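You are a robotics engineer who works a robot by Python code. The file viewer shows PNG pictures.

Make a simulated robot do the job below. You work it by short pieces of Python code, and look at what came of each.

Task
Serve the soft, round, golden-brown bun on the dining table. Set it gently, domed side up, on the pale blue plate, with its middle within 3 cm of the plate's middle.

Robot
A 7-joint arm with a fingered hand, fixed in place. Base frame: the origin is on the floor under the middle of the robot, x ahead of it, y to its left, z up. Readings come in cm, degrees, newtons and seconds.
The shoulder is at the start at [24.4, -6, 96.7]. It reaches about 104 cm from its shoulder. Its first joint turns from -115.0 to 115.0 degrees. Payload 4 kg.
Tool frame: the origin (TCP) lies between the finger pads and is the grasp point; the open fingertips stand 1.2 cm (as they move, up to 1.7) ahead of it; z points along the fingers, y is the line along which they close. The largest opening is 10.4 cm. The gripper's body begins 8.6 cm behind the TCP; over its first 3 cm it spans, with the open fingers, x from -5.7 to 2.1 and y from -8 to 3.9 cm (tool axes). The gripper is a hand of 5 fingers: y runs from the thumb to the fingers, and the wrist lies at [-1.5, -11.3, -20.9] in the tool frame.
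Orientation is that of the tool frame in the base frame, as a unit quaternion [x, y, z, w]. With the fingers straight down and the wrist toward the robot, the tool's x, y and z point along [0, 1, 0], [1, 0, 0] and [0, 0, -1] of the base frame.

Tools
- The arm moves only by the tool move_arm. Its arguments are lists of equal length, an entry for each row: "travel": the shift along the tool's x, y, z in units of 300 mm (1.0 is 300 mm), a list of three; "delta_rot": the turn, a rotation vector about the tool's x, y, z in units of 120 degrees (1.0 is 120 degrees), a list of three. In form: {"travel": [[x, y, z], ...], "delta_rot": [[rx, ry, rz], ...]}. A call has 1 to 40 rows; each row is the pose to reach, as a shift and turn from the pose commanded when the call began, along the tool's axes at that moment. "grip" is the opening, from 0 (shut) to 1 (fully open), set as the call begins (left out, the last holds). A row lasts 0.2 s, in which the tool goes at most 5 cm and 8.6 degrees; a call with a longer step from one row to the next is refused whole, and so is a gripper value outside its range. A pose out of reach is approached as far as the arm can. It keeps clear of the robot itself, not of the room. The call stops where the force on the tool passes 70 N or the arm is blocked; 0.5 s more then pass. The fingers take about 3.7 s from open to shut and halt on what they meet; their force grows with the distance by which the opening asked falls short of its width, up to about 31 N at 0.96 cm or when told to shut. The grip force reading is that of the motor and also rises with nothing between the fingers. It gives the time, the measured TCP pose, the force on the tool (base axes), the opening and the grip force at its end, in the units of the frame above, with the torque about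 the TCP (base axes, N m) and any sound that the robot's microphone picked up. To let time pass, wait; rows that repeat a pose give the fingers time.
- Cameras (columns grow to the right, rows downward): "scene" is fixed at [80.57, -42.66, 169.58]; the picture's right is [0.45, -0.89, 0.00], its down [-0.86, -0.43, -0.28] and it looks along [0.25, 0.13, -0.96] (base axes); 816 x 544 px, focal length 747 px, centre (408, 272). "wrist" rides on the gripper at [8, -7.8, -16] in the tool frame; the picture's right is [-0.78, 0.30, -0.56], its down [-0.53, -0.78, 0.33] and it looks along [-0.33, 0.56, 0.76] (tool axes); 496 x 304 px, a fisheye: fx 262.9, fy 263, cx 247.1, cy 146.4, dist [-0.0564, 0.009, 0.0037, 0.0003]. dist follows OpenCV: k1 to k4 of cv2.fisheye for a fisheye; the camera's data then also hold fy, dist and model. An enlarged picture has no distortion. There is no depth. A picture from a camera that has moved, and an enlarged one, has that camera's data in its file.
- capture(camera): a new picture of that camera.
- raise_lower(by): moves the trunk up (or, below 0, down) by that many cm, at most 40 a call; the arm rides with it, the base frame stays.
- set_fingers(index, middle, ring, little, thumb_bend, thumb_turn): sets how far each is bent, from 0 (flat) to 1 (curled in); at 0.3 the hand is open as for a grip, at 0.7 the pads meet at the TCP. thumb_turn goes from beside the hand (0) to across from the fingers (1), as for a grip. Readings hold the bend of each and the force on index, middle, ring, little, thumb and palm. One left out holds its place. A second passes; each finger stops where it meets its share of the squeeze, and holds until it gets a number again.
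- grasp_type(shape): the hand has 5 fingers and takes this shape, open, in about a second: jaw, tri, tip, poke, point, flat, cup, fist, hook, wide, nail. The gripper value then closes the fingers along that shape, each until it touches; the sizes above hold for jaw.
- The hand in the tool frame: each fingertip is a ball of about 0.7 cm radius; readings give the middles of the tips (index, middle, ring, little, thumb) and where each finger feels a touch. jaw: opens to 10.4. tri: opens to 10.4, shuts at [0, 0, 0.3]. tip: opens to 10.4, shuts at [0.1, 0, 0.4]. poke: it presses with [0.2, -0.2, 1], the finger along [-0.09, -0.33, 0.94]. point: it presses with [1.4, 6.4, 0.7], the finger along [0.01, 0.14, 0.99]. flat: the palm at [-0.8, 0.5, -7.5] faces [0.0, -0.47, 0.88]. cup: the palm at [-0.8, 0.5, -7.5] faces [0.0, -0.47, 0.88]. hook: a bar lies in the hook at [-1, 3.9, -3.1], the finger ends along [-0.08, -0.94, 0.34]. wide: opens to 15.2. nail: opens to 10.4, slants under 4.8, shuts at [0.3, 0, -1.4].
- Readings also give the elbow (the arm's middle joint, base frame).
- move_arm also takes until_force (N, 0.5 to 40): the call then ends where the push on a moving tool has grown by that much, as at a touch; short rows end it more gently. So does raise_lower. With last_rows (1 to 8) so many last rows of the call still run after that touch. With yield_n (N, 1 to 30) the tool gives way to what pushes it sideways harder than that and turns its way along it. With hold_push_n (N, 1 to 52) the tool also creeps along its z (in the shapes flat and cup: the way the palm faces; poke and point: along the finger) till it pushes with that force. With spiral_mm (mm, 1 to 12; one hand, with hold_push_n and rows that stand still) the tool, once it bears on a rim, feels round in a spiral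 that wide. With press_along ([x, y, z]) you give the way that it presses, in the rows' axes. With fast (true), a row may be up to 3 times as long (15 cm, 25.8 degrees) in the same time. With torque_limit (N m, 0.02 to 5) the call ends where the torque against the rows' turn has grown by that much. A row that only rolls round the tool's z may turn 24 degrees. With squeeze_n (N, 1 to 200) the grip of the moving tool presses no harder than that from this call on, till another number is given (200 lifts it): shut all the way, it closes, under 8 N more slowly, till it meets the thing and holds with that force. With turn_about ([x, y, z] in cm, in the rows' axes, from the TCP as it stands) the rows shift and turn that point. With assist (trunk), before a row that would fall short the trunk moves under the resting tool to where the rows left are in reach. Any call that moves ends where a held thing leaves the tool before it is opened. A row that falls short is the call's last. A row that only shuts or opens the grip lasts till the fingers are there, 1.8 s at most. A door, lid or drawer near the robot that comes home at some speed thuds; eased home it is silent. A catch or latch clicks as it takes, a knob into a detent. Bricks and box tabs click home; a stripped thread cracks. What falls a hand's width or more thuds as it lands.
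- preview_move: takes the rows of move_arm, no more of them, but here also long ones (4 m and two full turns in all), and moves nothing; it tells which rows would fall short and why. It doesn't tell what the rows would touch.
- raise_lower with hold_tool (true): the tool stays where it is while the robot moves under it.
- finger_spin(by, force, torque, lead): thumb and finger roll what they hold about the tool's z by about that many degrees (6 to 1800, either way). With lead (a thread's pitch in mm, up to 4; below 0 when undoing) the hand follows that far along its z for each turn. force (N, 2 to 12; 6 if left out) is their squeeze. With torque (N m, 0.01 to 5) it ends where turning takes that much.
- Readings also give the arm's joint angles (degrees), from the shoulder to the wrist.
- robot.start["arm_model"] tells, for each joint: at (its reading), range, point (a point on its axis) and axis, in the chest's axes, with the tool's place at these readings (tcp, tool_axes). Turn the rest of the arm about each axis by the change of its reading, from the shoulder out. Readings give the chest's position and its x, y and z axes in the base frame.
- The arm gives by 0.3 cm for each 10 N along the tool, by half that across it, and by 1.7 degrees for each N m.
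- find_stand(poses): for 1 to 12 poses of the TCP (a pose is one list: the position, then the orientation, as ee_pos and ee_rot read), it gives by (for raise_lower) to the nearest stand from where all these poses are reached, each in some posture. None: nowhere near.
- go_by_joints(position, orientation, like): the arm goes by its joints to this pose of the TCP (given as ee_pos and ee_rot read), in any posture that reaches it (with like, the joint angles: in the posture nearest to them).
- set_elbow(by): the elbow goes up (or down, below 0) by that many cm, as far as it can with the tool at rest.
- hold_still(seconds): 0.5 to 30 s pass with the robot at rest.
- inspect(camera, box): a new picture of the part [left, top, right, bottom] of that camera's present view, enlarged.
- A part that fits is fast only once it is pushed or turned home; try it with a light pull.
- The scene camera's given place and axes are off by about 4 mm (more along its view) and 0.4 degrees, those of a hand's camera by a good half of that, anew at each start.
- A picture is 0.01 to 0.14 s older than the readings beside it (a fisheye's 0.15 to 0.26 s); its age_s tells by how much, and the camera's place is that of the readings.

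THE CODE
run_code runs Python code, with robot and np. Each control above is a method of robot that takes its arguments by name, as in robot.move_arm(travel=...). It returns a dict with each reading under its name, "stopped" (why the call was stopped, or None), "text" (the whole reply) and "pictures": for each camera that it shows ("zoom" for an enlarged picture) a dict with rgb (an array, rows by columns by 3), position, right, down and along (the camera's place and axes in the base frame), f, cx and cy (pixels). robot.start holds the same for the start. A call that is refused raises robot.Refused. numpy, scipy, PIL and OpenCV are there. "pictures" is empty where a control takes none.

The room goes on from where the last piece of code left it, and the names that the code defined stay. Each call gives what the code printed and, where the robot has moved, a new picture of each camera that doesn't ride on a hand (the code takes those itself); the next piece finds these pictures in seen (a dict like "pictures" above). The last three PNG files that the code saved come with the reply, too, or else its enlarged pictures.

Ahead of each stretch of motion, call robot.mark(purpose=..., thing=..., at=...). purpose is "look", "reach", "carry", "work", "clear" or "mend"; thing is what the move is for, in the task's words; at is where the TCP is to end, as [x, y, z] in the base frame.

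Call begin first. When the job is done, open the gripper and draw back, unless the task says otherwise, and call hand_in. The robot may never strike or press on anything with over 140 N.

Request:
begin()

```text
The code runs in /workdir/runs/start0.
clock: 0.0
ee_pos: [73.64, -2.87, 99.32]
ee_rot: [0.708, 0.707, 0.001, 0.0]
force: [1.2, 0.5, 0.2]
ft_torque: [-0.02, 0.06, -0.02]
finger_gap: 10.39
grasp_force: 0.1
shape: jaw
bend: [0.3, 0.3, 0.3, 0.3, 0.3, 0.97]
finger forces: [0.1, 0.0, 0.0, 0.0, 0.0, 0.0]
fingertips: [[0.57, 5.76, 0.27], [-1.08, 5.94, 0.36], [-2.81, 5.86, -0.05], [-4.28, 5.75, -1.9], [-0.03, -5.97, 0.27]]
joint angles: [-7.5, 1.3, -5.0, 124.3, -4.6, 17.4, 6.4]
elbow: [29.42, -5.32, 139.07]
trunk travel left (down, up): [-50.2, 40.8]
chest position: [24.57, -0.02, 96.72]
chest axes: [[1.0, -0.0002, -0.0009], [0.0002, 1.0, 0.0002], [0.0009, -0.0002, 1.0]]
at 0 s; pictures: scene
```

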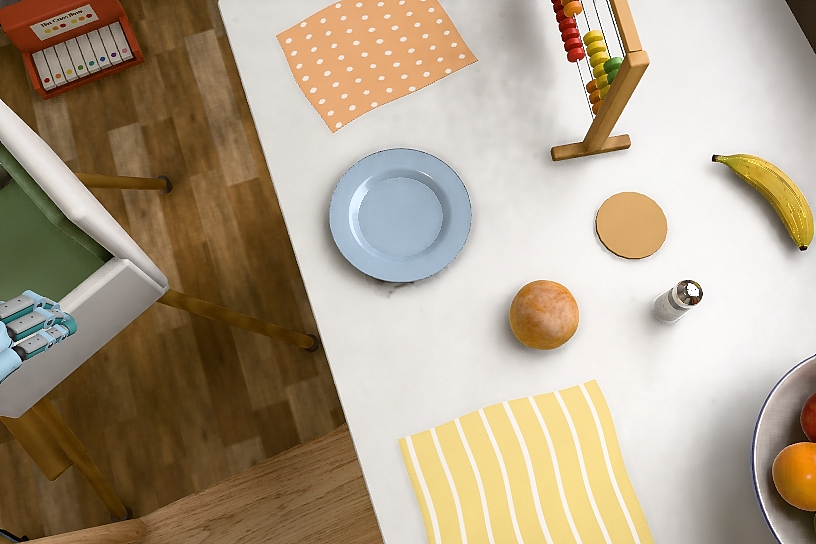

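```python
from PIL import Image
print(robot.start.keys())
print(robot.start['arm_model'])
sc=robot.start['pictures']['scene']
print({k:v for k,v in sc.items() if k!='rgb'})
r=robot.inspect(camera='scene',box=[484,260,604,370]); zb=r['pictures']['zoom']; Image.fromarray(zb['rgb']).save('zb.png'); print({k:v for k,v in zb.items() if k!='rgb'}, zb['rgb'].shape)
r=robot.inspect(camera='scene',box=[310,130,490,300]); zp=r['pictures']['zoom']; Image.fromarray(zp['rgb']).save('zp.png');print({k:v for k,v in zp.items() if k!='rgb'}, zp['rgb'].shape)
r=robot.capture(camera='wrist'); w0=r['pictures']['wrist']; Image.fromarray(w0['rgb']).save('w0.png');print({k:v for k,v in w0.items() if k!='rgb'})
```

```text
dict_keys(['stopped', 'text', 'clock', 'ee_pos', 'ee_rot', 'force', 'ft_torque', 'finger_gap', 'grasp_force', 'shape', 'bend', 'finger forces', 'fingertips', 'joint angles', 'elbow', 'trunk travel left (down, up)', 'chest position', 'chest axes', 'pictures', 'arm_model'])
{'at': [-7.45, 1.34, -5.03, 124.31, -4.58, 17.43, 6.38], 'range': [[-112.0, 112.0], [-18.0, 155.0], [-147.0, 147.0], [2.0, 147.0], [-164.0, 164.0], [-115.0, 115.0], [-172.0, 172.0]], 'point': [[-0.08, -5.98, -9.94], [-0.09, -5.98, 0.06], [0.2, -5.94, 12.78], [4.86, -5.68, 42.36], [16.97, -5.17, 38.61], [37.74, -4.33, 23.73], [41.96, -4.33, 18.14]], 'axis': [[0.0009, -0.0002, -1.0], [-0.1297, 0.9915, -0.0003], [0.0223, 0.0032, 0.9997], [-0.0422, 0.9991, -0.0023], [0.8125, 0.033, -0.5821], [-0.0885, 0.9938, -0.0671], [0.6026, -0.0003, -0.7981]], 'slides': [False, False, False, False, False, False, False], 'tcp': [49.11, -2.83, 2.82], 'tool_axes': [[0.0002, 1.0, -0.0002], [1.0, -0.0002, 0.0009], [0.0009, -0.0002, -1.0]]}
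{'position': array([ 80.57, -42.66, 169.58]), 'right': array([ 0.447 , -0.8945,  0.    ]), 'down': array([-0.8584, -0.4289, -0.2813]), 'along': array([ 0.2517,  0.1258, -0.9596]), 'f': 747.3, 'cx': 408.0, 'cy': 272.0, 'age_s': 0.121}
{'position': array([ 80.57, -42.66, 169.58]), 'right': array([ 0.447 , -0.8945,  0.    ]), 'down': array([-0.8584, -0.4289, -0.2813]), 'along': array([ 0.2517,  0.1258, -0.9596]), 'f': 3695.8, 'cx': -264.6, 'cy': 59.3, 'age_s': 0.121} (544, 816, 3)
{'position': array([ 80.57, -42.66, 169.58]), 'right': array([ 0.447 , -0.8945,  0.    ]), 'down': array([-0.8584, -0.4289, -0.2813]), 'along': array([ 0.2517,  0.1258, -0.9596]), 'f': 2391.4, 'cx': 433.6, 'cy': 454.4, 'age_s': 0.121} (544, 816, 3)
{'position': array([ 66.06,   5.22, 115.15]), 'right': array([ 0.2967, -0.7761,  0.5565]), 'down': array([-0.7772, -0.5348, -0.3314]), 'along': array([ 0.5548, -0.3342, -0.762 ]), 'f': 262.9, 'cx': 247.1, 'cy': 146.4, 'fy': 263.0, 'dist': array([-0.0564,  0.009 ,  0.0037,  0.0003]), 'model': 'fisheye', 'age_s': 0.234}
at 0 s; pictures: zb.png, zp.png, w0.png
```

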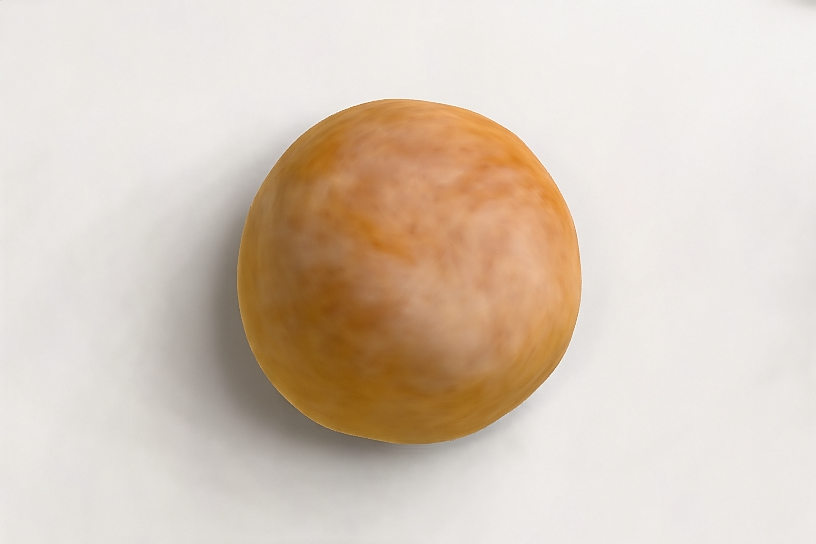

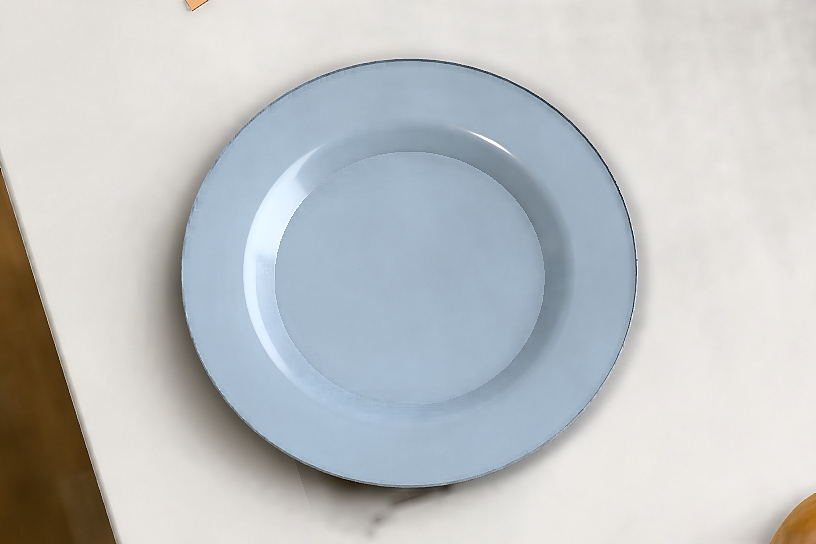

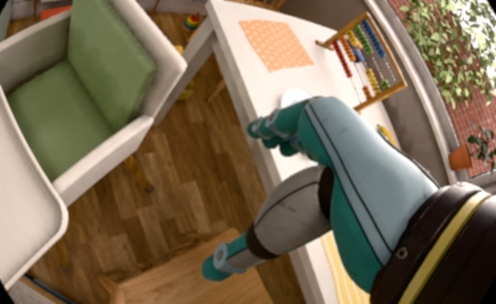

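```python
def ins(cam,box,name):
    r=robot.inspect(camera=cam,box=box); z=r['pictures']['zoom']; Image.fromarray(z['rgb']).save(name); print({k:v for k,v in z.items() if k!='rgb'}, z['rgb'].shape); return z
zw1=ins('wrist',[200,0,400,125],'zw1.png')
zs1=ins('scene',[260,0,660,200],'zs1.png')
zw2=ins('wrist',[230,120,430,304],'zw2.png')
```

```text
{'position': array([ 66.06,   5.22, 115.15]), 'right': array([ 0.2967, -0.7761,  0.5565]), 'down': array([-0.7772, -0.5348, -0.3314]), 'along': array([ 0.5548, -0.3342, -0.762 ]), 'f': 494.7, 'cx': 102.6, 'cy': 456.3, 'age_s': 0.234} (496, 496, 3)
{'position': array([ 80.57, -42.66, 169.58]), 'right': array([ 0.447 , -0.8945,  0.    ]), 'down': array([-0.8584, -0.4289, -0.2813]), 'along': array([ 0.2517,  0.1258, -0.9596]), 'f': 1524.5, 'cx': 301.9, 'cy': 554.9, 'age_s': 0.121} (544, 816, 3)
{'position': array([ 66.06,   5.22, 115.15]), 'right': array([ 0.2967, -0.7761,  0.5565]), 'down': array([-0.7772, -0.5348, -0.3314]), 'along': array([ 0.5548, -0.3342, -0.762 ]), 'f': 430.1, 'cx': 32.6, 'cy': 75.4, 'age_s': 0.234} (496, 496, 3)
at 0 s; pictures: zw1.png, zs1.png, zw2.png
```

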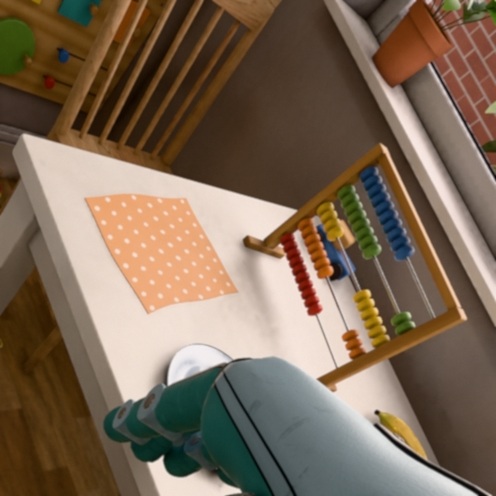

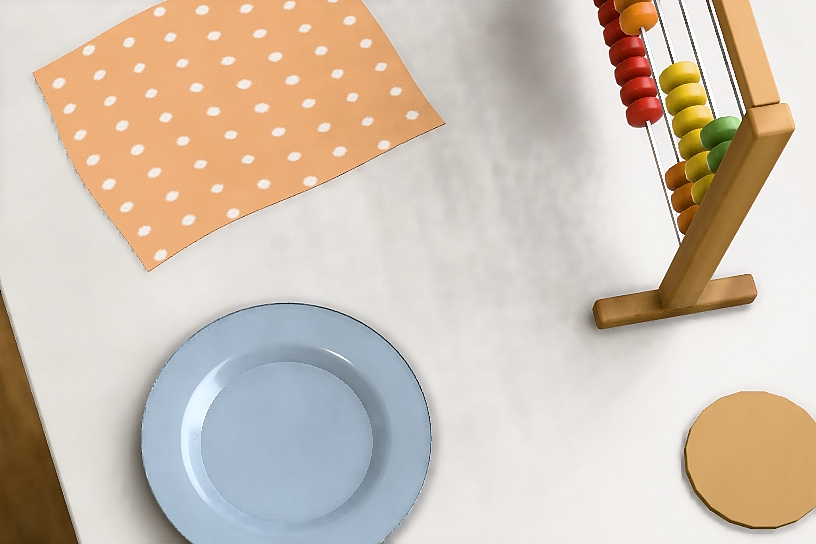

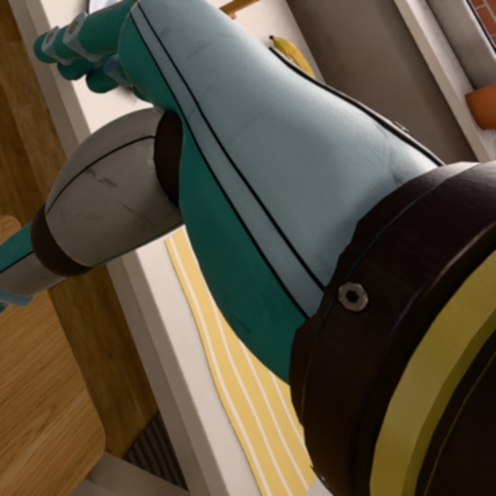

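```python
import cv2
from scipy.spatial.transform import Rotation as R, Slerp
def ray(c,u,v):
    d=c['along']+c['right']*(u-c['cx'])/c['f']+c['down']*(v-c['cy'])/c['f']
    return np.array(c['position'],float), d/np.linalg.norm(d)
def tri(*rs):
    A=np.zeros((3,3));b=np.zeros(3)
    for o,d in rs:
        M=np.eye(3)-np.outer(d,d);A+=M;b+=M@o
    p=np.linalg.solve(A,b)
    return p,[round(float(np.linalg.norm(np.cross(p-o,d))),2) for o,d in rs]
def onz(c,u,v,z):
    o,d=ray(c,u,v);return o+d*(z-o[2])/d[2]
def proj(c,p):
    q=np.array(p)-c['position'];return np.array([c['cx']+c['f']*(q@c['right'])/(q@c['along']),c['cy']+c['f']*(q@c['down'])/(q@c['along'])])
for a,b in [((85,198),(32.5,73)),((148,313),(148,271.5)),((238,292),(445,124))]:
    print(tri(ray(zw1,*a),ray(zs1,*b)))
print('banana',tri(ray(zw1,377,412),ray(sc,714,158)))
print('yellow corner',tri(ray(zw2,165,240),ray(sc,399,439)))
print('abacus top',tri(ray(zw1,461,315),ray(zs1,773,119)))
hsv=cv2.cvtColor(zb['rgb'],cv2.COLOR_RGB2HSV)
m=(hsv[...,1]>70).astype(np.uint8)
cb=max(cv2.findContours(m,cv2.RETR_EXTERNAL,cv2.CHAIN_APPROX_NONE)[0],key=len)[:,0,:]
def circ(P):
    A=np.c_[2*P[:,0],2*P[:,1],np.ones(len(P))];s=np.linalg.lstsq(A,(P[:,:2]**2).sum(1),rcond=None)[0]
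    r=np.sqrt(s[2]+s[0]**2+s[1]**2);return s[:2].round(2),r.round(2),np.std(np.linalg.norm(P[:,:2]-s[:2],axis=1)).round(3)
im=zp['rgb'].astype(int)
m=((im[...,2]-im[...,0])>15).astype(np.uint8)
cp=max(cv2.findContours(m,cv2.RETR_EXTERNAL,cv2.CHAIN_APPROX_NONE)[0],key=len)[:,0,:]
for z in [72,74,76,78,80]:
    print(z,circ(np.array([onz(zb,*p,z) for p in cb])),circ(np.array([onz(zp,*p,z) for p in cp])))
```

```text
(array([129.12370418,   3.27204298,  74.60239475]), [0.17, 0.17])
(array([119.11522598, -11.45814069,  74.51542233]), [0.24, 0.24])
(array([138.67868738, -24.90280981,  74.44463537]), [0.17, 0.17])
banana (array([138.17753119, -60.41256973,  76.36156646]), [0.09, 0.09])
yellow corner (array([ 85.7179716 , -38.84204552,  74.52542108]), [0.09, 0.09])
abacus top (array([132.8324618 , -44.92052696,  97.32887396]), [0.06, 0.06])
72 (array([108.97, -48.8 ]), np.float64(4.75), np.float64(0.116)) (array([113.3, -25.1]), np.float64(9.89), np.float64(0.018))
74 (array([108.39, -48.67]), np.float64(4.65), np.float64(0.114)) (array([112.63, -25.46]), np.float64(9.69), np.float64(0.018))
76 (array([107.81, -48.55]), np.float64(4.55), np.float64(0.111)) (array([111.96, -25.82]), np.float64(9.49), np.float64(0.017))
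78 (array([107.23, -48.42]), np.float64(4.46), np.float64(0.109)) (array([111.29, -26.18]), np.float64(9.28), np.float64(0.017))
80 (array([106.65, -48.29]), np.float64(4.36), np.float64(0.106)) (array([110.62, -26.54]), np.float64(9.08), np.float64(0.017))
at 0 s; pictures: none, as the robot has not moved
```

```python
def ori(head,lean=0):
    R0=R.from_matrix(np.array([[0,1,0],[1,0,0],[0,0,-1.]]).T)
    return R.from_euler('z',head,degrees=True)*R.from_euler('y',-lean,degrees=True)*R0
print('shaker base',onz(sc,667,310,74.4), 'top',[onz(sc,688,293,z).round(1) for z in (82,84,86)])
for lean in (0,5,10,15,20):
    P=[[107.7,-48.5,76.5,*ori(-27,lean).as_quat()],[107.7,-48.5,86,*ori(-27,lean).as_quat()],[112,-25.8,77,*ori(-13,lean).as_quat()],[112,-25.8,88,*ori(-13,lean).as_quat()]]
    r=robot.find_stand(poses=[[float(x) for x in p] for p in P]); print(lean,r['text'])
# plate well
g=cv2.cvtColor(zp['rgb'],cv2.COLOR_RGB2GRAY)
well=[(275,280),(410,152),(545,278),(410,404),(315,188),(505,189)]
for z in (74.6,75,75.4): print(z,circ(np.array([onz(zp,*p,z) for p in well])))
B=np.array([onz(zb,*p,76.5) for p in cb])[:,:2]
for h in range(-90,90,15):
    d=np.array([np.cos(np.radians(h)),np.sin(np.radians(h))]); s=B@d; print(h,round(s.max()-s.min(),2))
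```

```text
shaker base [116.04341815 -62.79501403  74.4       ] top [array([116.3, -62.7,  82. ]), array([115.5, -62.2,  84. ]), array([114.7, -61.8,  86. ])]
0 by: None
5 by: None
10 by: None
15 by: None
20 by: -10.0
74.6 (array([112.07, -25.79]), np.float64(5.7), np.float64(0.018))
75 (array([111.94, -25.86]), np.float64(5.67), np.float64(0.018))
75.4 (array([111.8 , -25.93]), np.float64(5.65), np.float64(0.017))
-90 8.82
-75 8.84
-60 8.95
-45 9.15
-30 9.3
-15 9.45
0 9.41
15 9.18
30 9.14
45 9.05
60 8.89
75 8.81
at 0 s; pictures: scene
```

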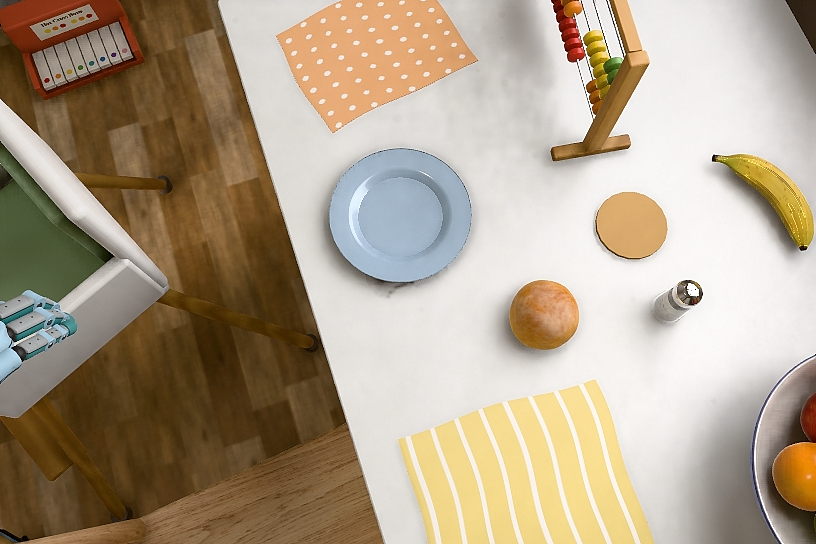

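```python
am=robot.start['arm_model']
pts=np.array(am['point']);axs=np.array(am['axis']);q0=np.array(am['at']);rng=np.array(am['range'])
print('upper',np.linalg.norm(pts[3]-pts[1]),'fore',np.linalg.norm(pts[5]-pts[3]))
W=np.array([-1.5,-11.3,-20.9])
R0=R.from_matrix(np.array([[0,1,0],[1,0,0],[0,0,-1.]]).T)
def ori2(head,pitch,roll):
    # head: heading of tool y; pitch: fingers side up; roll>0: little-finger side down
    return R.from_euler('z',head,degrees=True)*R.from_euler('y',-pitch,degrees=True)*R.from_euler('x',roll,degrees=True)*R0
sh=np.array([24.5,-6,96.7])
tips=np.array([[0.6,5.2,0.4],[-1.1,5.2,0.5],[-2.8,4.9,0.1],[-4.3,4,-1.4],[0,-5.2,0.3]])
bun=np.array([107.7,-48.5,76.7])
for pitch in (0,5,8,12):
  for roll in (0,15,25,35):
    w=ori2(0,pitch,roll).apply(W); 
    head=-27-np.degrees(np.arctan2(-w[1],-w[0]))
    Rr=ori2(head,pitch,roll); w=bun+Rr.apply(W)
    r=robot.find_stand(poses=[[float(x) for x in [*bun,*Rr.as_quat()]]])
    print(pitch,roll,round(head,1),'wrist',w.round(1),'hor',np.linalg.norm((w-sh)[:2]).round(1),'tips dz',Rr.apply(tips)[:,2].round(1),r['text'])
```

```text
upper 42.58969945890672 fore 37.81525882497699
0 0 -34.6 wrist [ 97.5 -43.3  97.6] hor 82.0 tips dz [-0.4 -0.5 -0.1  1.4 -0.3] by: None
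0 15 -58.3 wrist [ 95.9 -42.5  96.5] hor 80.2 tips dz [-0.2 -0.8 -0.8  0.2 -0.3] by: None
0 25 -69.0 wrist [ 94.1 -41.6  95. ] hor 78.2 tips dz [-0.1 -0.9 -1.3 -0.5 -0.3] by: None
0 35 -76.5 wrist [ 92.2 -40.6  93. ] hor 76.0 tips dz [ 0.  -1.  -1.7 -1.3 -0.2] by: -10.0
5 0 -33.5 wrist [ 96.  -42.5  96.5] hor 80.3 tips dz [ 0.1 -0.   0.3  1.7 -0.8] by: None
5 15 -54.8 wrist [ 94.6 -41.8  95.4] hor 78.7 tips dz [ 0.2 -0.3 -0.4  0.6 -0.7] by: None
5 25 -65.4 wrist [ 93.1 -41.1  94. ] hor 77.0 tips dz [ 0.3 -0.5 -0.8 -0.2 -0.7] by: -10.0
5 35 -73.2 wrist [ 91.4 -40.2  91.9] hor 75.1 tips dz [ 0.5 -0.6 -1.3 -1.  -0.7] by: -10.0
8 0 -33.1 wrist [ 95.1 -42.1  95.8] hor 79.2 tips dz [ 0.3  0.2  0.6  1.9 -1. ] by: None
8 15 -53.2 wrist [ 93.9 -41.4  94.7] hor 77.9 tips dz [ 0.5 -0.  -0.1  0.8 -1. ] by: None
8 25 -63.6 wrist [ 92.5 -40.7  93.3] hor 76.3 tips dz [ 0.6 -0.2 -0.6  0.  -1. ] by: -10.0
8 35 -71.5 wrist [ 90.9 -39.9  91.2] hor 74.6 tips dz [ 0.7 -0.3 -1.  -0.8 -1. ] by: -10.0
12 0 -32.6 wrist [ 93.9 -41.5  94.8] hor 78.0 tips dz [ 0.7  0.6  0.9  2.2 -1.4] by: None
12 15 -51.3 wrist [ 92.9 -40.9  93.7] hor 76.8 tips dz [ 0.9  0.3  0.2  1.1 -1.4] by: -10.0
12 25 -61.4 wrist [ 91.6 -40.3  92.3] hor 75.4 tips dz [ 1.   0.2 -0.2  0.3 -1.3] by: -10.0
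12 35 -69.5 wrist [ 90.3 -39.6  90.3] hor 73.9 tips dz [ 1.1  0.1 -0.6 -0.5 -1.3] by: -10.0
at 0 s; pictures: scene
```

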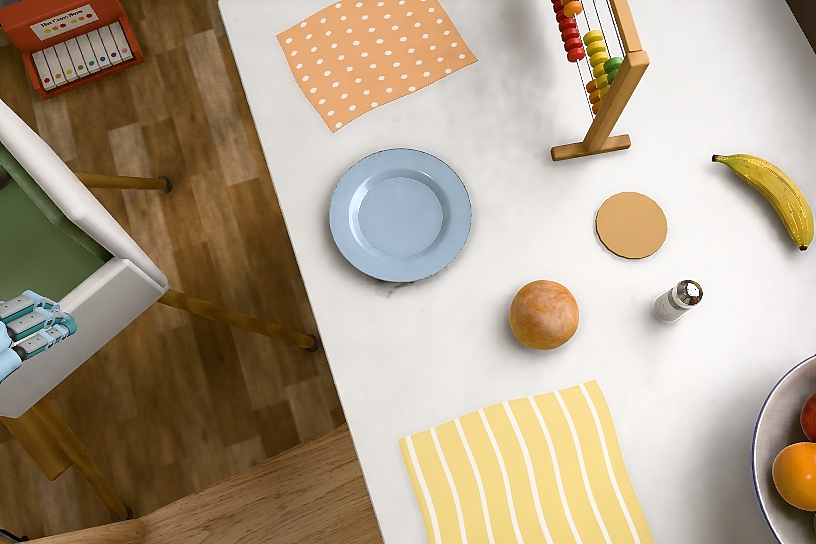

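```python
cur_p=np.array(robot.start['ee_pos']);cur_R=R.from_quat(robot.start['ee_rot'])
def rows(poses,p0,Rc):
    T=[];D=[]
    for p,Rr in poses:
        T.append((Rc.inv().apply(np.array(p)-p0)/30).tolist());D.append(((Rc.inv()*Rr).as_rotvec(degrees=True)/120).tolist())
    return dict(travel=T,delta_rot=D)
plate=np.array([112,-25.8,77.2])
for head,pitch,roll in [(-33,0,0),(-53,8,15),(-65,5,25),(-64,8,25),(-69,6,30),(-73,5,35),(-71,8,35)]:
    Rr=ori2(head,pitch,roll);Rp=ori2(head+14,pitch,roll)
    up=np.array([0,0,10.])
    r=robot.preview_move(**rows([(bun+up,Rr),(bun,Rr),(bun+up*.7,Rr),(plate+up*.7,Rp),(plate,Rp),(plate+up,Rp)],cur_p,cur_R))
    print(head,pitch,roll,r['text'])
```

```text
-33 0 0 would fall short: row 1, 2, 3, 4 (row 1: the arm is stretched; short by 2.9 cm and 2.0 degrees; another posture of the arm reaches the last pose; with assist the robot looks for a place from which the rows are in reach)
fingertips at the last pose, as now bent (base frame): [[117.7, -27.1, 87.0], [117.2, -28.7, 86.9], [116.6, -30.3, 87.3], [116.0, -31.7, 89.2], [106.4, -23.8, 87.1]]
-53 8 15 every row is in reach
fingertips at the last pose, as now bent (base frame): [[116.9, -28.9, 88.0], [116.0, -30.2, 87.5], [114.9, -31.6, 87.4], [113.4, -32.8, 88.8], [107.5, -22.1, 86.3]]
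-65 5 25 every row is in reach
fingertips at the last pose, as now bent (base frame): [[116.1, -29.8, 87.8], [115.1, -30.9, 87.0], [113.8, -32.0, 86.7], [111.9, -33.1, 87.7], [108.3, -21.1, 86.6]]
-64 8 25 every row is in reach
fingertips at the last pose, as now bent (base frame): [[116.2, -29.7, 88.1], [115.2, -30.8, 87.3], [113.9, -32.0, 87.0], [112.0, -33.1, 88.0], [108.3, -21.2, 86.3]]
-69 6 30 every row is in reach
fingertips at the last pose, as now bent (base frame): [[115.8, -30.1, 88.0], [114.8, -31.1, 87.0], [113.4, -32.1, 86.6], [111.4, -33.1, 87.4], [108.7, -20.9, 86.5]]
-73 5 35 every row is in reach
fingertips at the last pose, as now bent (base frame): [[115.5, -30.3, 87.9], [114.5, -31.2, 86.9], [113.1, -32.1, 86.2], [111.0, -33.1, 86.9], [109.0, -20.7, 86.6]]
-71 8 35 every row is in reach
fingertips at the last pose, as now bent (base frame): [[115.7, -30.2, 88.2], [114.7, -31.1, 87.2], [113.4, -32.1, 86.6], [111.3, -33.1, 87.2], [108.9, -20.8, 86.3]]
at 0 s; pictures: scene
```

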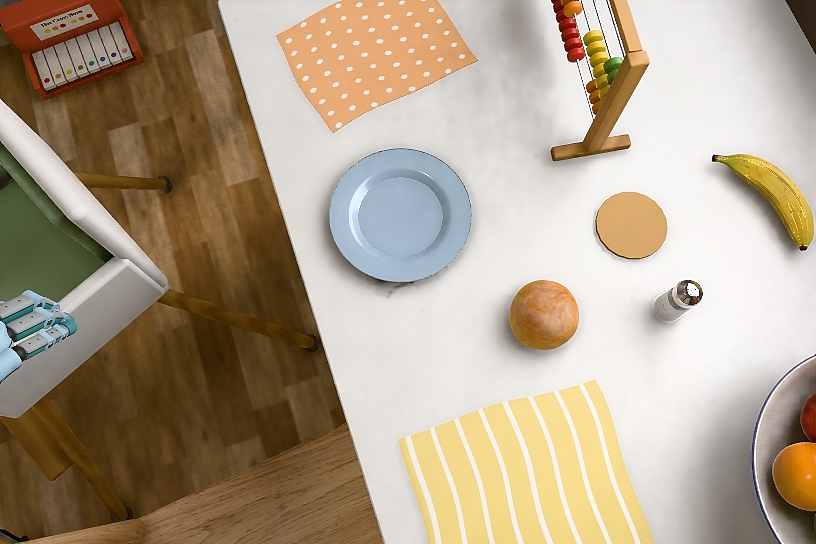

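```python
zw3=ins('wrist',[30,0,260,230],'zw3.png')
zs3=ins('scene',[0,90,330,544],'zs3.png')
for head,pitch,roll in [(-55,5,15),(-59,4,18),(-61,4,20),(-61,5,20)]:
    Rr=ori2(head,pitch,roll);Rp=ori2(head+14,pitch,roll)
    b=bun+np.array([0.8,0,0])
    r=robot.preview_move(**rows([(b+up,Rr),(b,Rr),(b+up*.7,Rr),(plate+up*.7,Rp),(plate,Rp),(plate+up,Rp)],cur_p,cur_R))
    print(head,pitch,roll,r['text'].split('\n')[0],np.linalg.norm(b+Rr.apply(W)-sh).round(1),Rr.apply(tips)[:,2].round(1))
```

```text
{'position': array([ 66.06,   5.22, 115.15]), 'right': array([ 0.2967, -0.7761,  0.5565]), 'down': array([-0.7772, -0.5348, -0.3314]), 'along': array([ 0.5548, -0.3342, -0.762 ]), 'f': 335.2, 'cx': 477.0, 'cy': 329.4, 'age_s': 0.234} (496, 496, 3)
{'position': array([ 80.57, -42.66, 169.58]), 'right': array([ 0.447 , -0.8945,  0.    ]), 'down': array([-0.8584, -0.4289, -0.2813]), 'along': array([ 0.2517,  0.1258, -0.9596]), 'f': 895.5, 'cx': 488.9, 'cy': 218.1, 'age_s': 0.121} (544, 816, 3)
-55 5 15 every row is in reach 79.5 [ 0.2 -0.3 -0.4  0.6 -0.7]
-59 4 18 every row is in reach 79.3 [ 0.2 -0.5 -0.6  0.3 -0.6]
-61 4 20 every row is in reach 78.9 [ 0.2 -0.5 -0.7  0.1 -0.6]
-61 5 20 every row is in reach 78.7 [ 0.3 -0.4 -0.6  0.2 -0.7]
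at 0 s; pictures: scene, zw3.png, zs3.png
```

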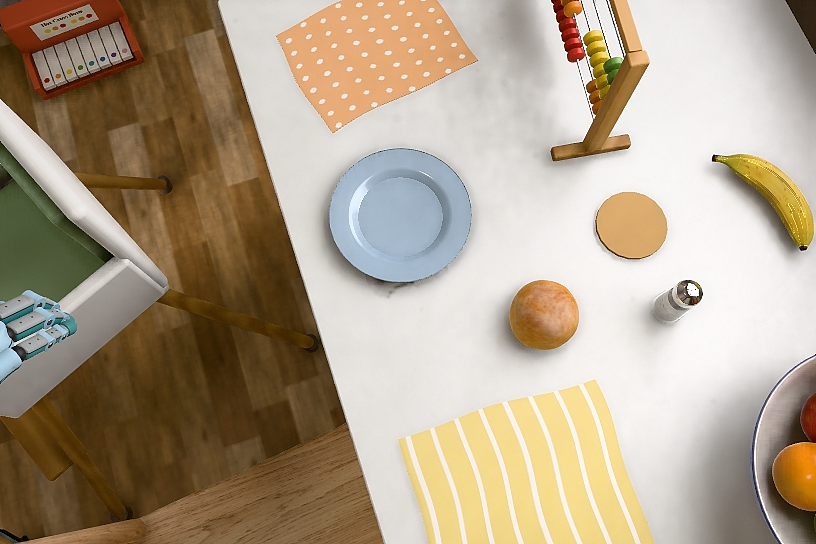

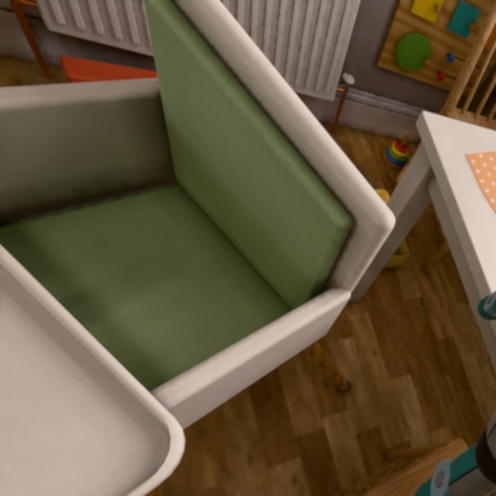

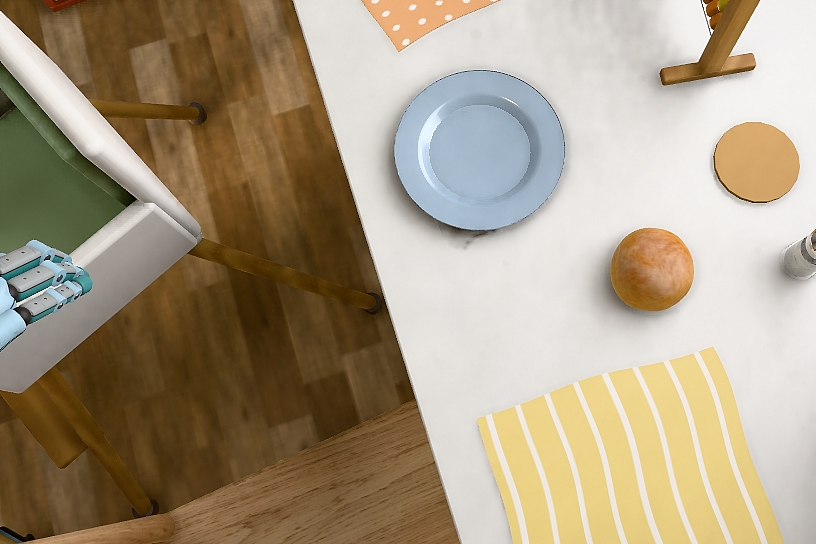

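```python
print('back top',tri(ray(zw3,388,220),ray(zs3,95,150)))
print('arm rest',tri(ray(zw3,345,293),ray(zs3,150,204)))
print('wood chair seat corner?',[onz(sc,345,425,z).round(1) for z in (45,)],'wood back',[onz(sc,140,525,z).round(1) for z in (45,70,90)],[onz(sc,20,544,z).round(1) for z in (45,70,90)])
zw4=ins('wrist',[60,170,330,304],'zw4.png')
zs4=ins('scene',[0,400,400,544],'zs4.png')
```

```text
back top (array([91.44874935,  6.51331151, 86.78173819]), [0.46, 0.46])
arm rest (array([90.6965855 ,  6.49019461, 70.25819108]), [0.2, 0.2])
wood chair seat corner? [array([ 85.3, -28.8,  45. ])] wood back [array([57. , -7.1, 45. ]), array([ 61.8, -14.2,  70. ]), array([ 65.5, -19.9,  90. ])] [array([46.2,  8.3, 45. ]), array([53.1, -2. , 70. ]), array([ 58.6, -10.1,  90. ])]
{'position': array([ 66.06,   5.22, 115.15]), 'right': array([ 0.2967, -0.7761,  0.5565]), 'down': array([-0.7772, -0.5348, -0.3314]), 'along': array([ 0.5548, -0.3342, -0.762 ]), 'f': 329.3, 'cx': 368.2, 'cy': 77.7, 'age_s': 0.234} (496, 496, 3)
{'position': array([ 80.57, -42.66, 169.58]), 'right': array([ 0.447 , -0.8945,  0.    ]), 'down': array([-0.8584, -0.4289, -0.2813]), 'along': array([ 0.2517,  0.1258, -0.9596]), 'f': 1524.5, 'cx': 832.3, 'cy': -10.9, 'age_s': 0.121} (544, 816, 3)
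at 0 s; pictures: zw4.png, zs4.png
```

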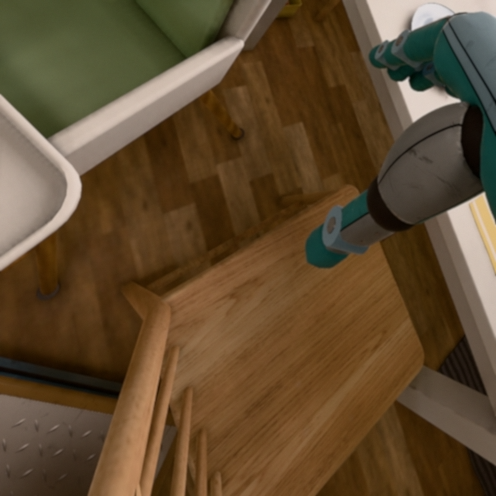

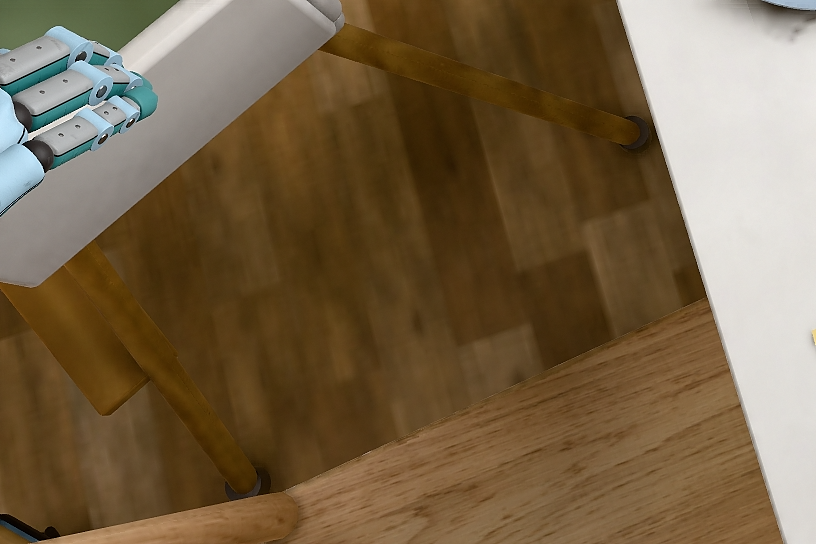

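```python
print('post base',tri(ray(zw4,156,308),ray(zs4,283,516)))
zw5=ins('wrist',[30,240,300,304],'zw5.png')
zw6=ins('wrist',[200,0,350,40],'zw6.png')
```

```text
post base (array([55.88712525, -6.20945304, 41.22976177]), [0.34, 0.34])
{'position': array([ 66.06,   5.22, 115.15]), 'right': array([ 0.2967, -0.7761,  0.5565]), 'down': array([-0.7772, -0.5348, -0.3314]), 'along': array([ 0.5548, -0.3342, -0.762 ]), 'f': 288.4, 'cx': 426.5, 'cy': 38.1, 'age_s': 0.234} (496, 496, 3)
{'position': array([ 66.06,   5.22, 115.15]), 'right': array([ 0.2967, -0.7761,  0.5565]), 'down': array([-0.7772, -0.5348, -0.3314]), 'along': array([ 0.5548, -0.3342, -0.762 ]), 'f': 718.5, 'cx': 149.1, 'cy': 650.4, 'age_s': 0.234} (496, 496, 3)
at 0 s; pictures: zw5.png, zw6.png
```

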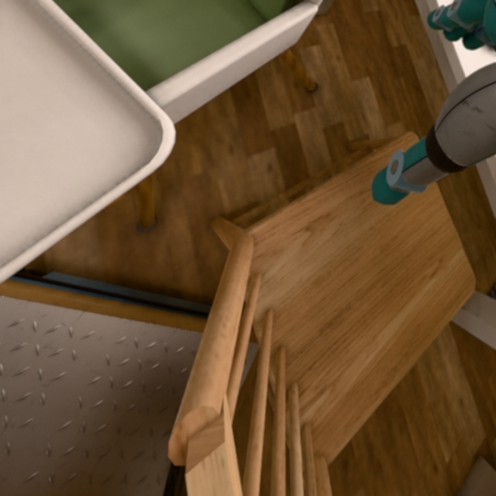

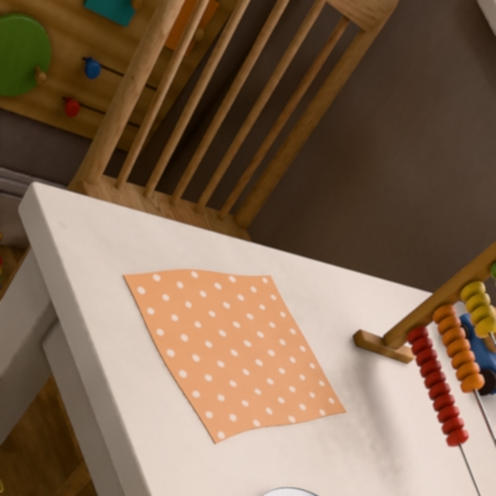

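```python
o,d=ray(zw5,195,437)
for z in (80,84,88,92,96):
    p=onz(zw5,195,437,z); print(z,p.round(1),proj(zs4,p).round(0), 'rail',onz(zw5,215,495,z).round(1))
_,a=ray(zs4,283,516);_,b=ray(zs4,50,566);n=np.cross(a,b)
t=((sc['position']-o)@n)/(d@n);print('top by plane',o+t*d, 'cond',d@n/np.linalg.norm(n))
def ang(c,p,q): return np.arccos(ray(c,*p)[1]@ray(c,*q)[1])
base=np.array([55.9,-6.2,41.2])
wb=ang(zw5,(229,254),(251,262))*np.linalg.norm(base-o); print('post dia',wb, 'scene dia',ang(zs4,(265,493),(272,543))*np.linalg.norm(base-sc['position']))
at=ang(zw5,(176,420),(222,410));print('dist top',wb/at, o+d*wb/at)
print('other post base',onz(zw5,318,462,42))
im=Image.fromarray(zw5['rgb']).crop((140,210,360,496)).resize((880,1144),Image.LANCZOS);im.save('c.png')
```

```text
80 [50.1 -4.3 80. ] [-47. 630.] rail [47.5 -7.5 80. ]
84 [51.9 -3.2 84. ] [-86. 596.] rail [49.6 -6.  84. ]
88 [53.7 -2.1 88. ] [-128.  559.] rail [51.7 -4.6 88. ]
92 [55.5 -1.  92. ] [-174.  518.] rail [53.8 -3.1 92. ]
96 [57.3  0.  96. ] [-224.  474.] rail [56.  -1.7 96. ]
top by plane [51.90846018 -3.19481492 84.04048692] cond -0.48362571423245887
post dia 4.200896449843702 scene dia 3.869835992752764
dist top 57.3701819175313 [42.99381182 -8.4956597  64.4433001 ]
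other post base [ 30.9924538  -36.32313619  42.        ]
at 0 s; pictures: c.png
```

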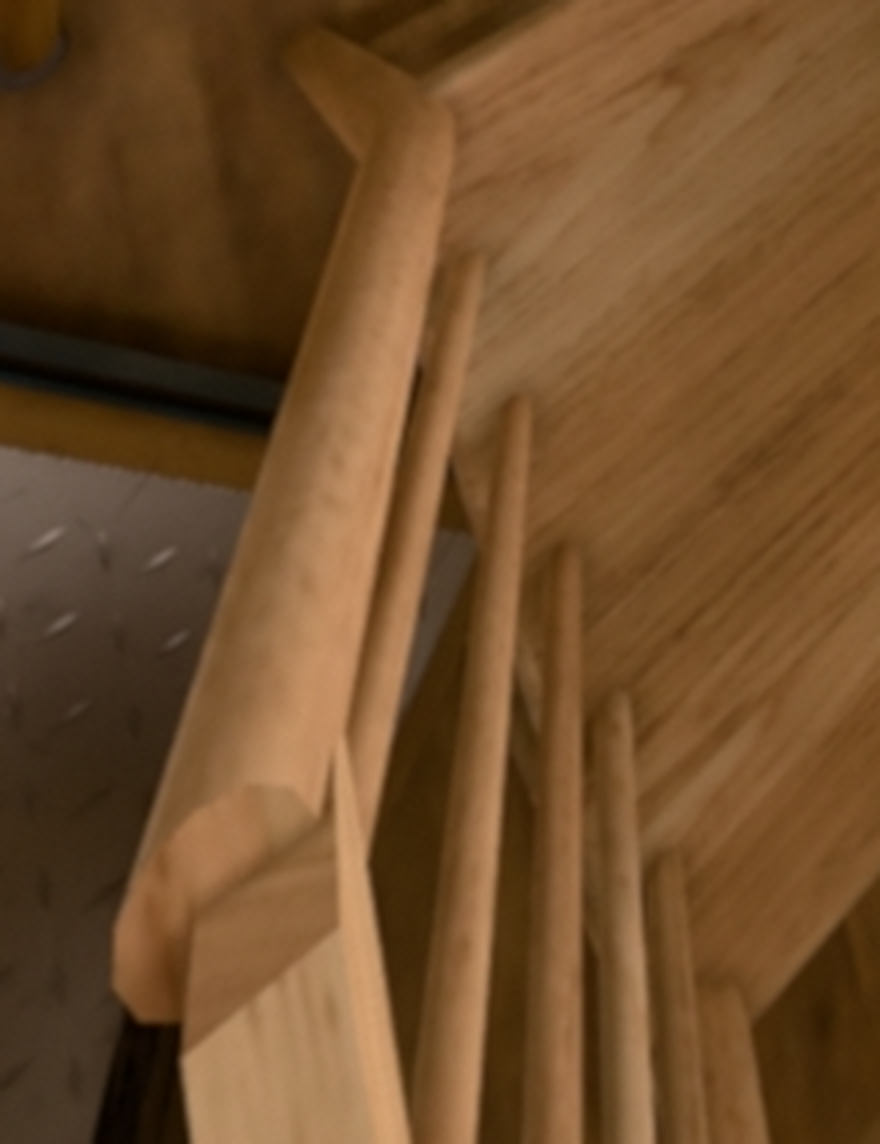

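```python
Rs=R.from_quat(robot.start['ee_rot']);ps=np.array(robot.start['ee_pos'])
camT=dict(p=Rs.inv().apply(w0['position']-ps),M=np.array([Rs.inv().apply(w0[k]) for k in('right','down','along')]))
def fish(q):
    q=np.atleast_2d(q);r=np.hypot(q[:,0],q[:,1]);th=np.arctan2(r,q[:,2]);k=w0['dist']
    td=th*(1+k[0]*th**2+k[1]*th**4+k[2]*th**6+k[3]*th**8)
    return np.c_[w0['cx']+w0['f']*td*q[:,0]/r,w0['cy']+w0['fy']*td*q[:,1]/r]
def wproj(P,p,Rr): return fish((Rr.inv().apply(np.array(P)-p)-camT['p'])@camT['M'].T)
Rg=ori2(-62,5,22)
a=np.linspace(0,2*np.pi,40)
BP=np.vstack([np.c_[107.7+rr*np.cos(a),-48.5+rr*np.sin(a),np.full(40,74.4+h)] for rr,h in[(3.8,0),(4.5,2),(3.6,4),(1.5,5.3)]])
im=cv2.resize(w0['rgb'],None,fx=2,fy=2)
for off,col in [((-4,6,11),(255,0,0)),((-7,9,12),(0,255,0)),((-10,10,12),(0,0,255)),((-3,12,12),(255,255,0)),((-1,2,10),(255,0,255)),((-2,6,12),(0,255,255))]:
    uv=wproj(BP,bun+np.array(off),Rg)*2
    cv2.polylines(im,[cv2.convexHull(uv.astype(np.int32))],True,col,2)
Image.fromarray(im).save('c.png')
```

```text
at 0 s; pictures: c.png
```

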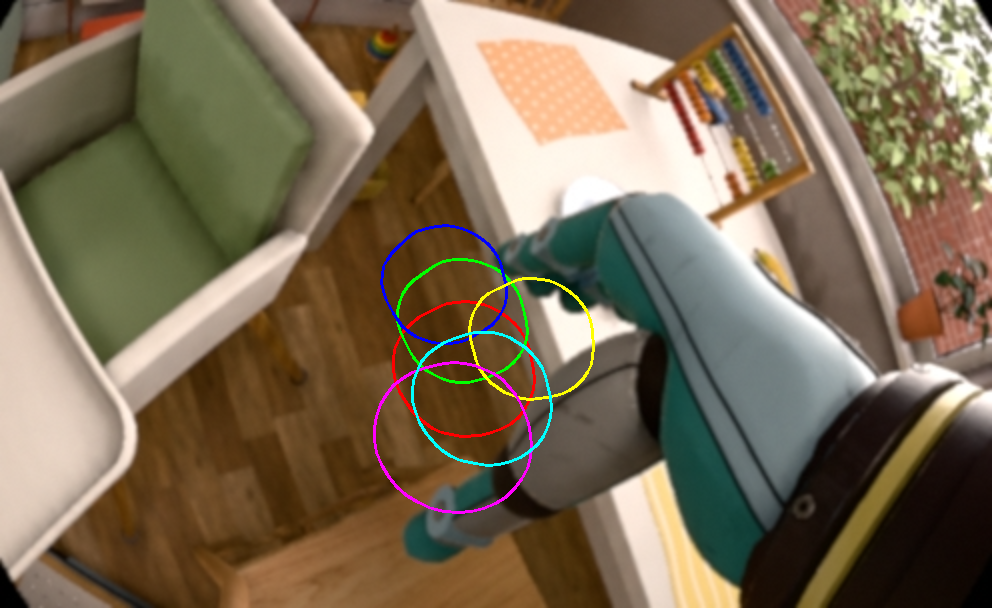

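```python
cmd=dict(p=ps.copy(),R=Rs)
def go(poses,**kw):
    r=robot.move_arm(**rows(poses,cmd['p'],cmd['R']),**kw)
    if r['stopped']: cmd['p']=np.array(r['ee_pos']);cmd['R']=R.from_quat(r['ee_rot'])
    else: cmd['p']=np.array(poses[-1][0],float);cmd['R']=poses[-1][1]
    print(r['text']);return r
from math import comb
def bez(C,R1,n,Ra=None):
    C=np.array(C,float);m=len(C)-1;u=np.linspace(0,1,400)
    P=sum(comb(m,i)*((1-u)**(m-i)*u**i)[:,None]*C[i] for i in range(m+1))
    s=np.r_[0,np.cumsum(np.linalg.norm(np.diff(P,axis=0),axis=1))];s/=s[-1]
    sl=Slerp([0,1],R.concatenate([cmd['R'] if Ra is None else Ra,R1]));out=[]
    for t in np.arange(1,n+1)/n:
        e=min(1,t*t*(3-2*t));out.append((np.array([np.interp(e,s,P[:,k]) for k in range(3)]),sl(e)))
    return out
pre=bun+np.array([-6,7,11])
path=bez([cmd['p'],(cmd['p']+pre)/2+np.array([0,0,2.5]),pre],Rg,19)
print(robot.preview_move(**rows(path,cmd['p'],cmd['R']))['text'])
robot.mark(purpose='reach',thing='golden-brown bun',at=pre.tolist())
r=robot.grasp_type(shape='wide');print(r['text'])
r=go(path,grip=0.83)
print(r['pictures'].keys())
w1=robot.capture(camera='wrist')['pictures']['wrist'];Image.fromarray(w1['rgb']).resize((992,608)).save('w1.png')
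zb1=ins('wrist',[170,115,280,225],'zb1.png')
```

```text
every row is in reach
fingertips at the last pose, as now bent (base frame): [[105.0, -46.3, 88.3], [103.7, -47.1, 87.6], [102.2, -48.0, 87.3], [100.2, -48.7, 88.5], [99.0, -36.3, 87.1]]
clock: 0.9
ee_pos: [73.59, -2.82, 99.32]
ee_rot: [0.708, 0.707, 0.0, 0.0]
force: [-0.6, -0.3, -0.4]
ft_torque: [-0.04, -0.02, -0.04]
finger_gap: 15.04
grasp_force: 0.1
shape: wide
bend: [0.15, 0.17, 0.14, 0.05, 0.0, 1.0]
finger forces: [0.0, 0.0, 0.0, 0.1, 0.0, 0.0]
fingertips: [[0.62, 8.05, -1.22], [-1.12, 8.14, -1.2], [-2.74, 8.17, -1.57], [-4.51, 7.38, -3.42], [-0.07, -8.33, -1.42]]
joint angles: [-7.5, 1.3, -5.0, 124.3, -4.6, 17.5, 6.4]
elbow: [29.42, -5.32, 139.07]
trunk travel left (down, up): [-50.2, 40.8]
chest position: [24.57, -0.02, 96.72]
chest axes: [[1.0, 0.0, -0.0009], [0.0, 1.0, 0.0002], [0.0009, -0.0002, 1.0]]
clock: 5.3
ee_pos: [101.86, -41.59, 87.61]
ee_rot: [0.949, 0.247, 0.194, -0.005]
force: [-0.6, 0.5, -0.2]
ft_torque: [-0.01, -0.05, 0.0]
finger_gap: 12.61
grasp_force: 0.0
shape: wide
bend: [0.25, 0.24, 0.23, 0.2, 0.0, 1.0]
finger forces: [0.0, 0.1, 0.0, 0.0, 0.0, 0.0]
fingertips: [[0.57, 6.92, -0.39], [-1.08, 6.97, -0.32], [-2.82, 7.12, -0.65], [-4.24, 6.51, -2.47], [-0.07, -7.09, -0.52]]
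joint angles: [10.6, 51.9, -25.4, 71.0, 23.2, 15.3, 29.7]
elbow: [59.04, -14.25, 120.08]
joints allow a turn about the tool's z of: [60.0, -110.0]
trunk travel left (down, up): [-50.2, 40.8]
chest position: [24.61, -0.06, 96.72]
chest axes: [[1.0, 0.0, -0.0013], [0.0, 1.0, 0.0006], [0.0013, -0.0006, 1.0]]
dict_keys([])
{'position': array([ 98.85, -32.66, 104.53]), 'right': array([-0.6867, -0.6809,  0.2546]), 'down': array([-0.6749,  0.4671, -0.5712]), 'along': array([ 0.27  , -0.5641, -0.7803]), 'f': 1113.6, 'cx': 350.6, 'cy': 138.2, 'age_s': 0.238} (496, 496, 3)
at 5 s; pictures: scene, w1.png, zb1.png
```

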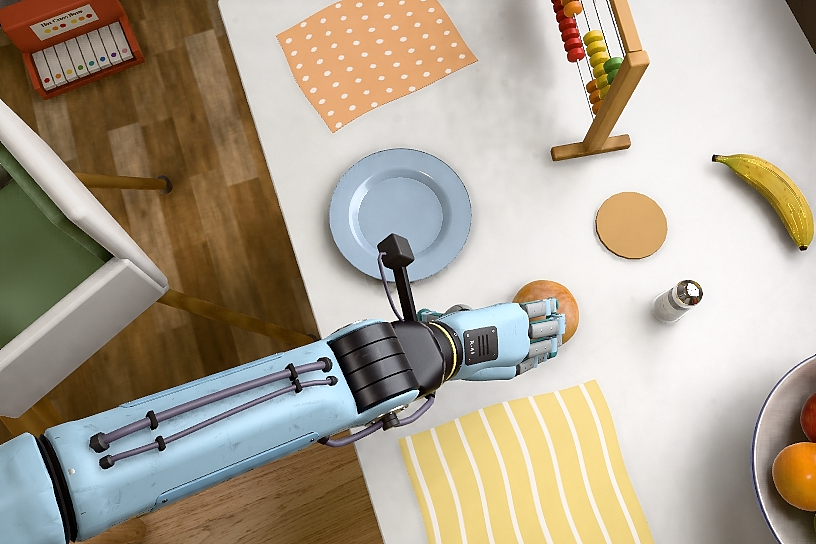

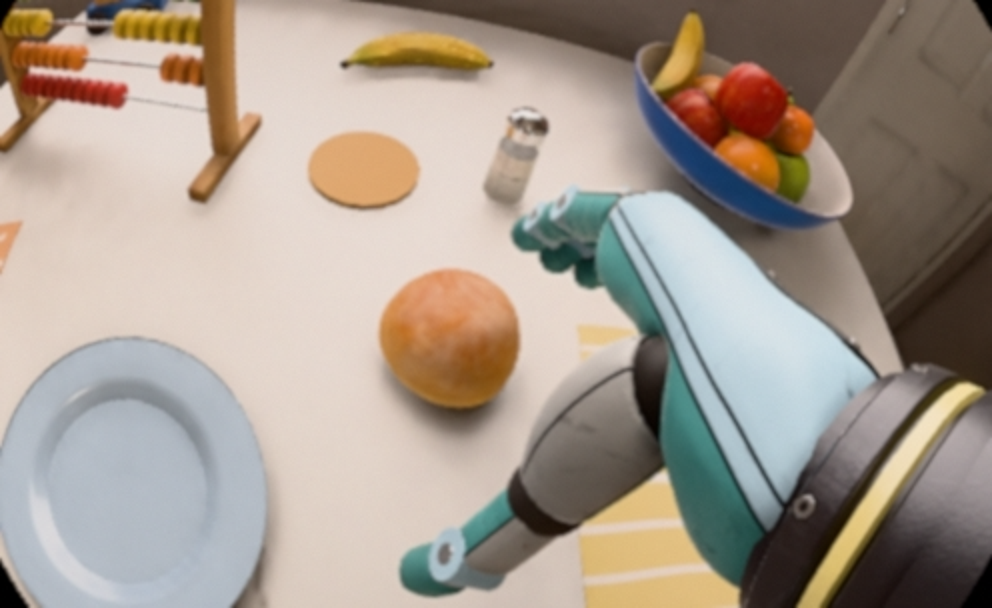

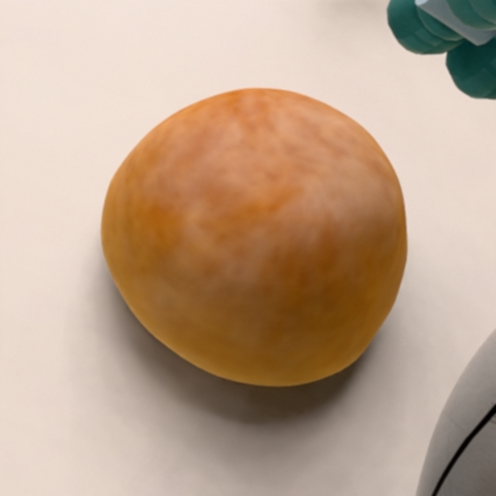

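```python
zp1=ins('wrist',[0,160,145,304],'zp1.png')
zc1=ins('wrist',[85,10,285,125],'zc1.png')
zsc=ins('scene',[540,120,816,330],'zsc.png')
```

```text
{'position': array([ 98.85, -32.66, 104.53]), 'right': array([-0.6867, -0.6809,  0.2546]), 'down': array([-0.6749,  0.4671, -0.5712]), 'along': array([ 0.27  , -0.5641, -0.7803]), 'f': 237.4, 'cx': 508.9, 'cy': -13.3, 'age_s': 0.238} (496, 496, 3)
{'position': array([ 98.85, -32.66, 104.53]), 'right': array([-0.6867, -0.6809,  0.2546]), 'down': array([-0.6749,  0.4671, -0.5712]), 'along': array([ 0.27  , -0.5641, -0.7803]), 'f': 493.1, 'cx': 415.4, 'cy': 443.0, 'age_s': 0.238} (496, 496, 3)
{'position': array([ 80.57, -42.66, 169.58]), 'right': array([ 0.447 , -0.8945,  0.    ]), 'down': array([-0.8584, -0.4289, -0.2813]), 'along': array([ 0.2517,  0.1258, -0.9596]), 'f': 1935.9, 'cx': -240.9, 'cy': 393.8, 'age_s': 0.126} (544, 816, 3)
at 5 s; pictures: zp1.png, zc1.png, zsc.png
```

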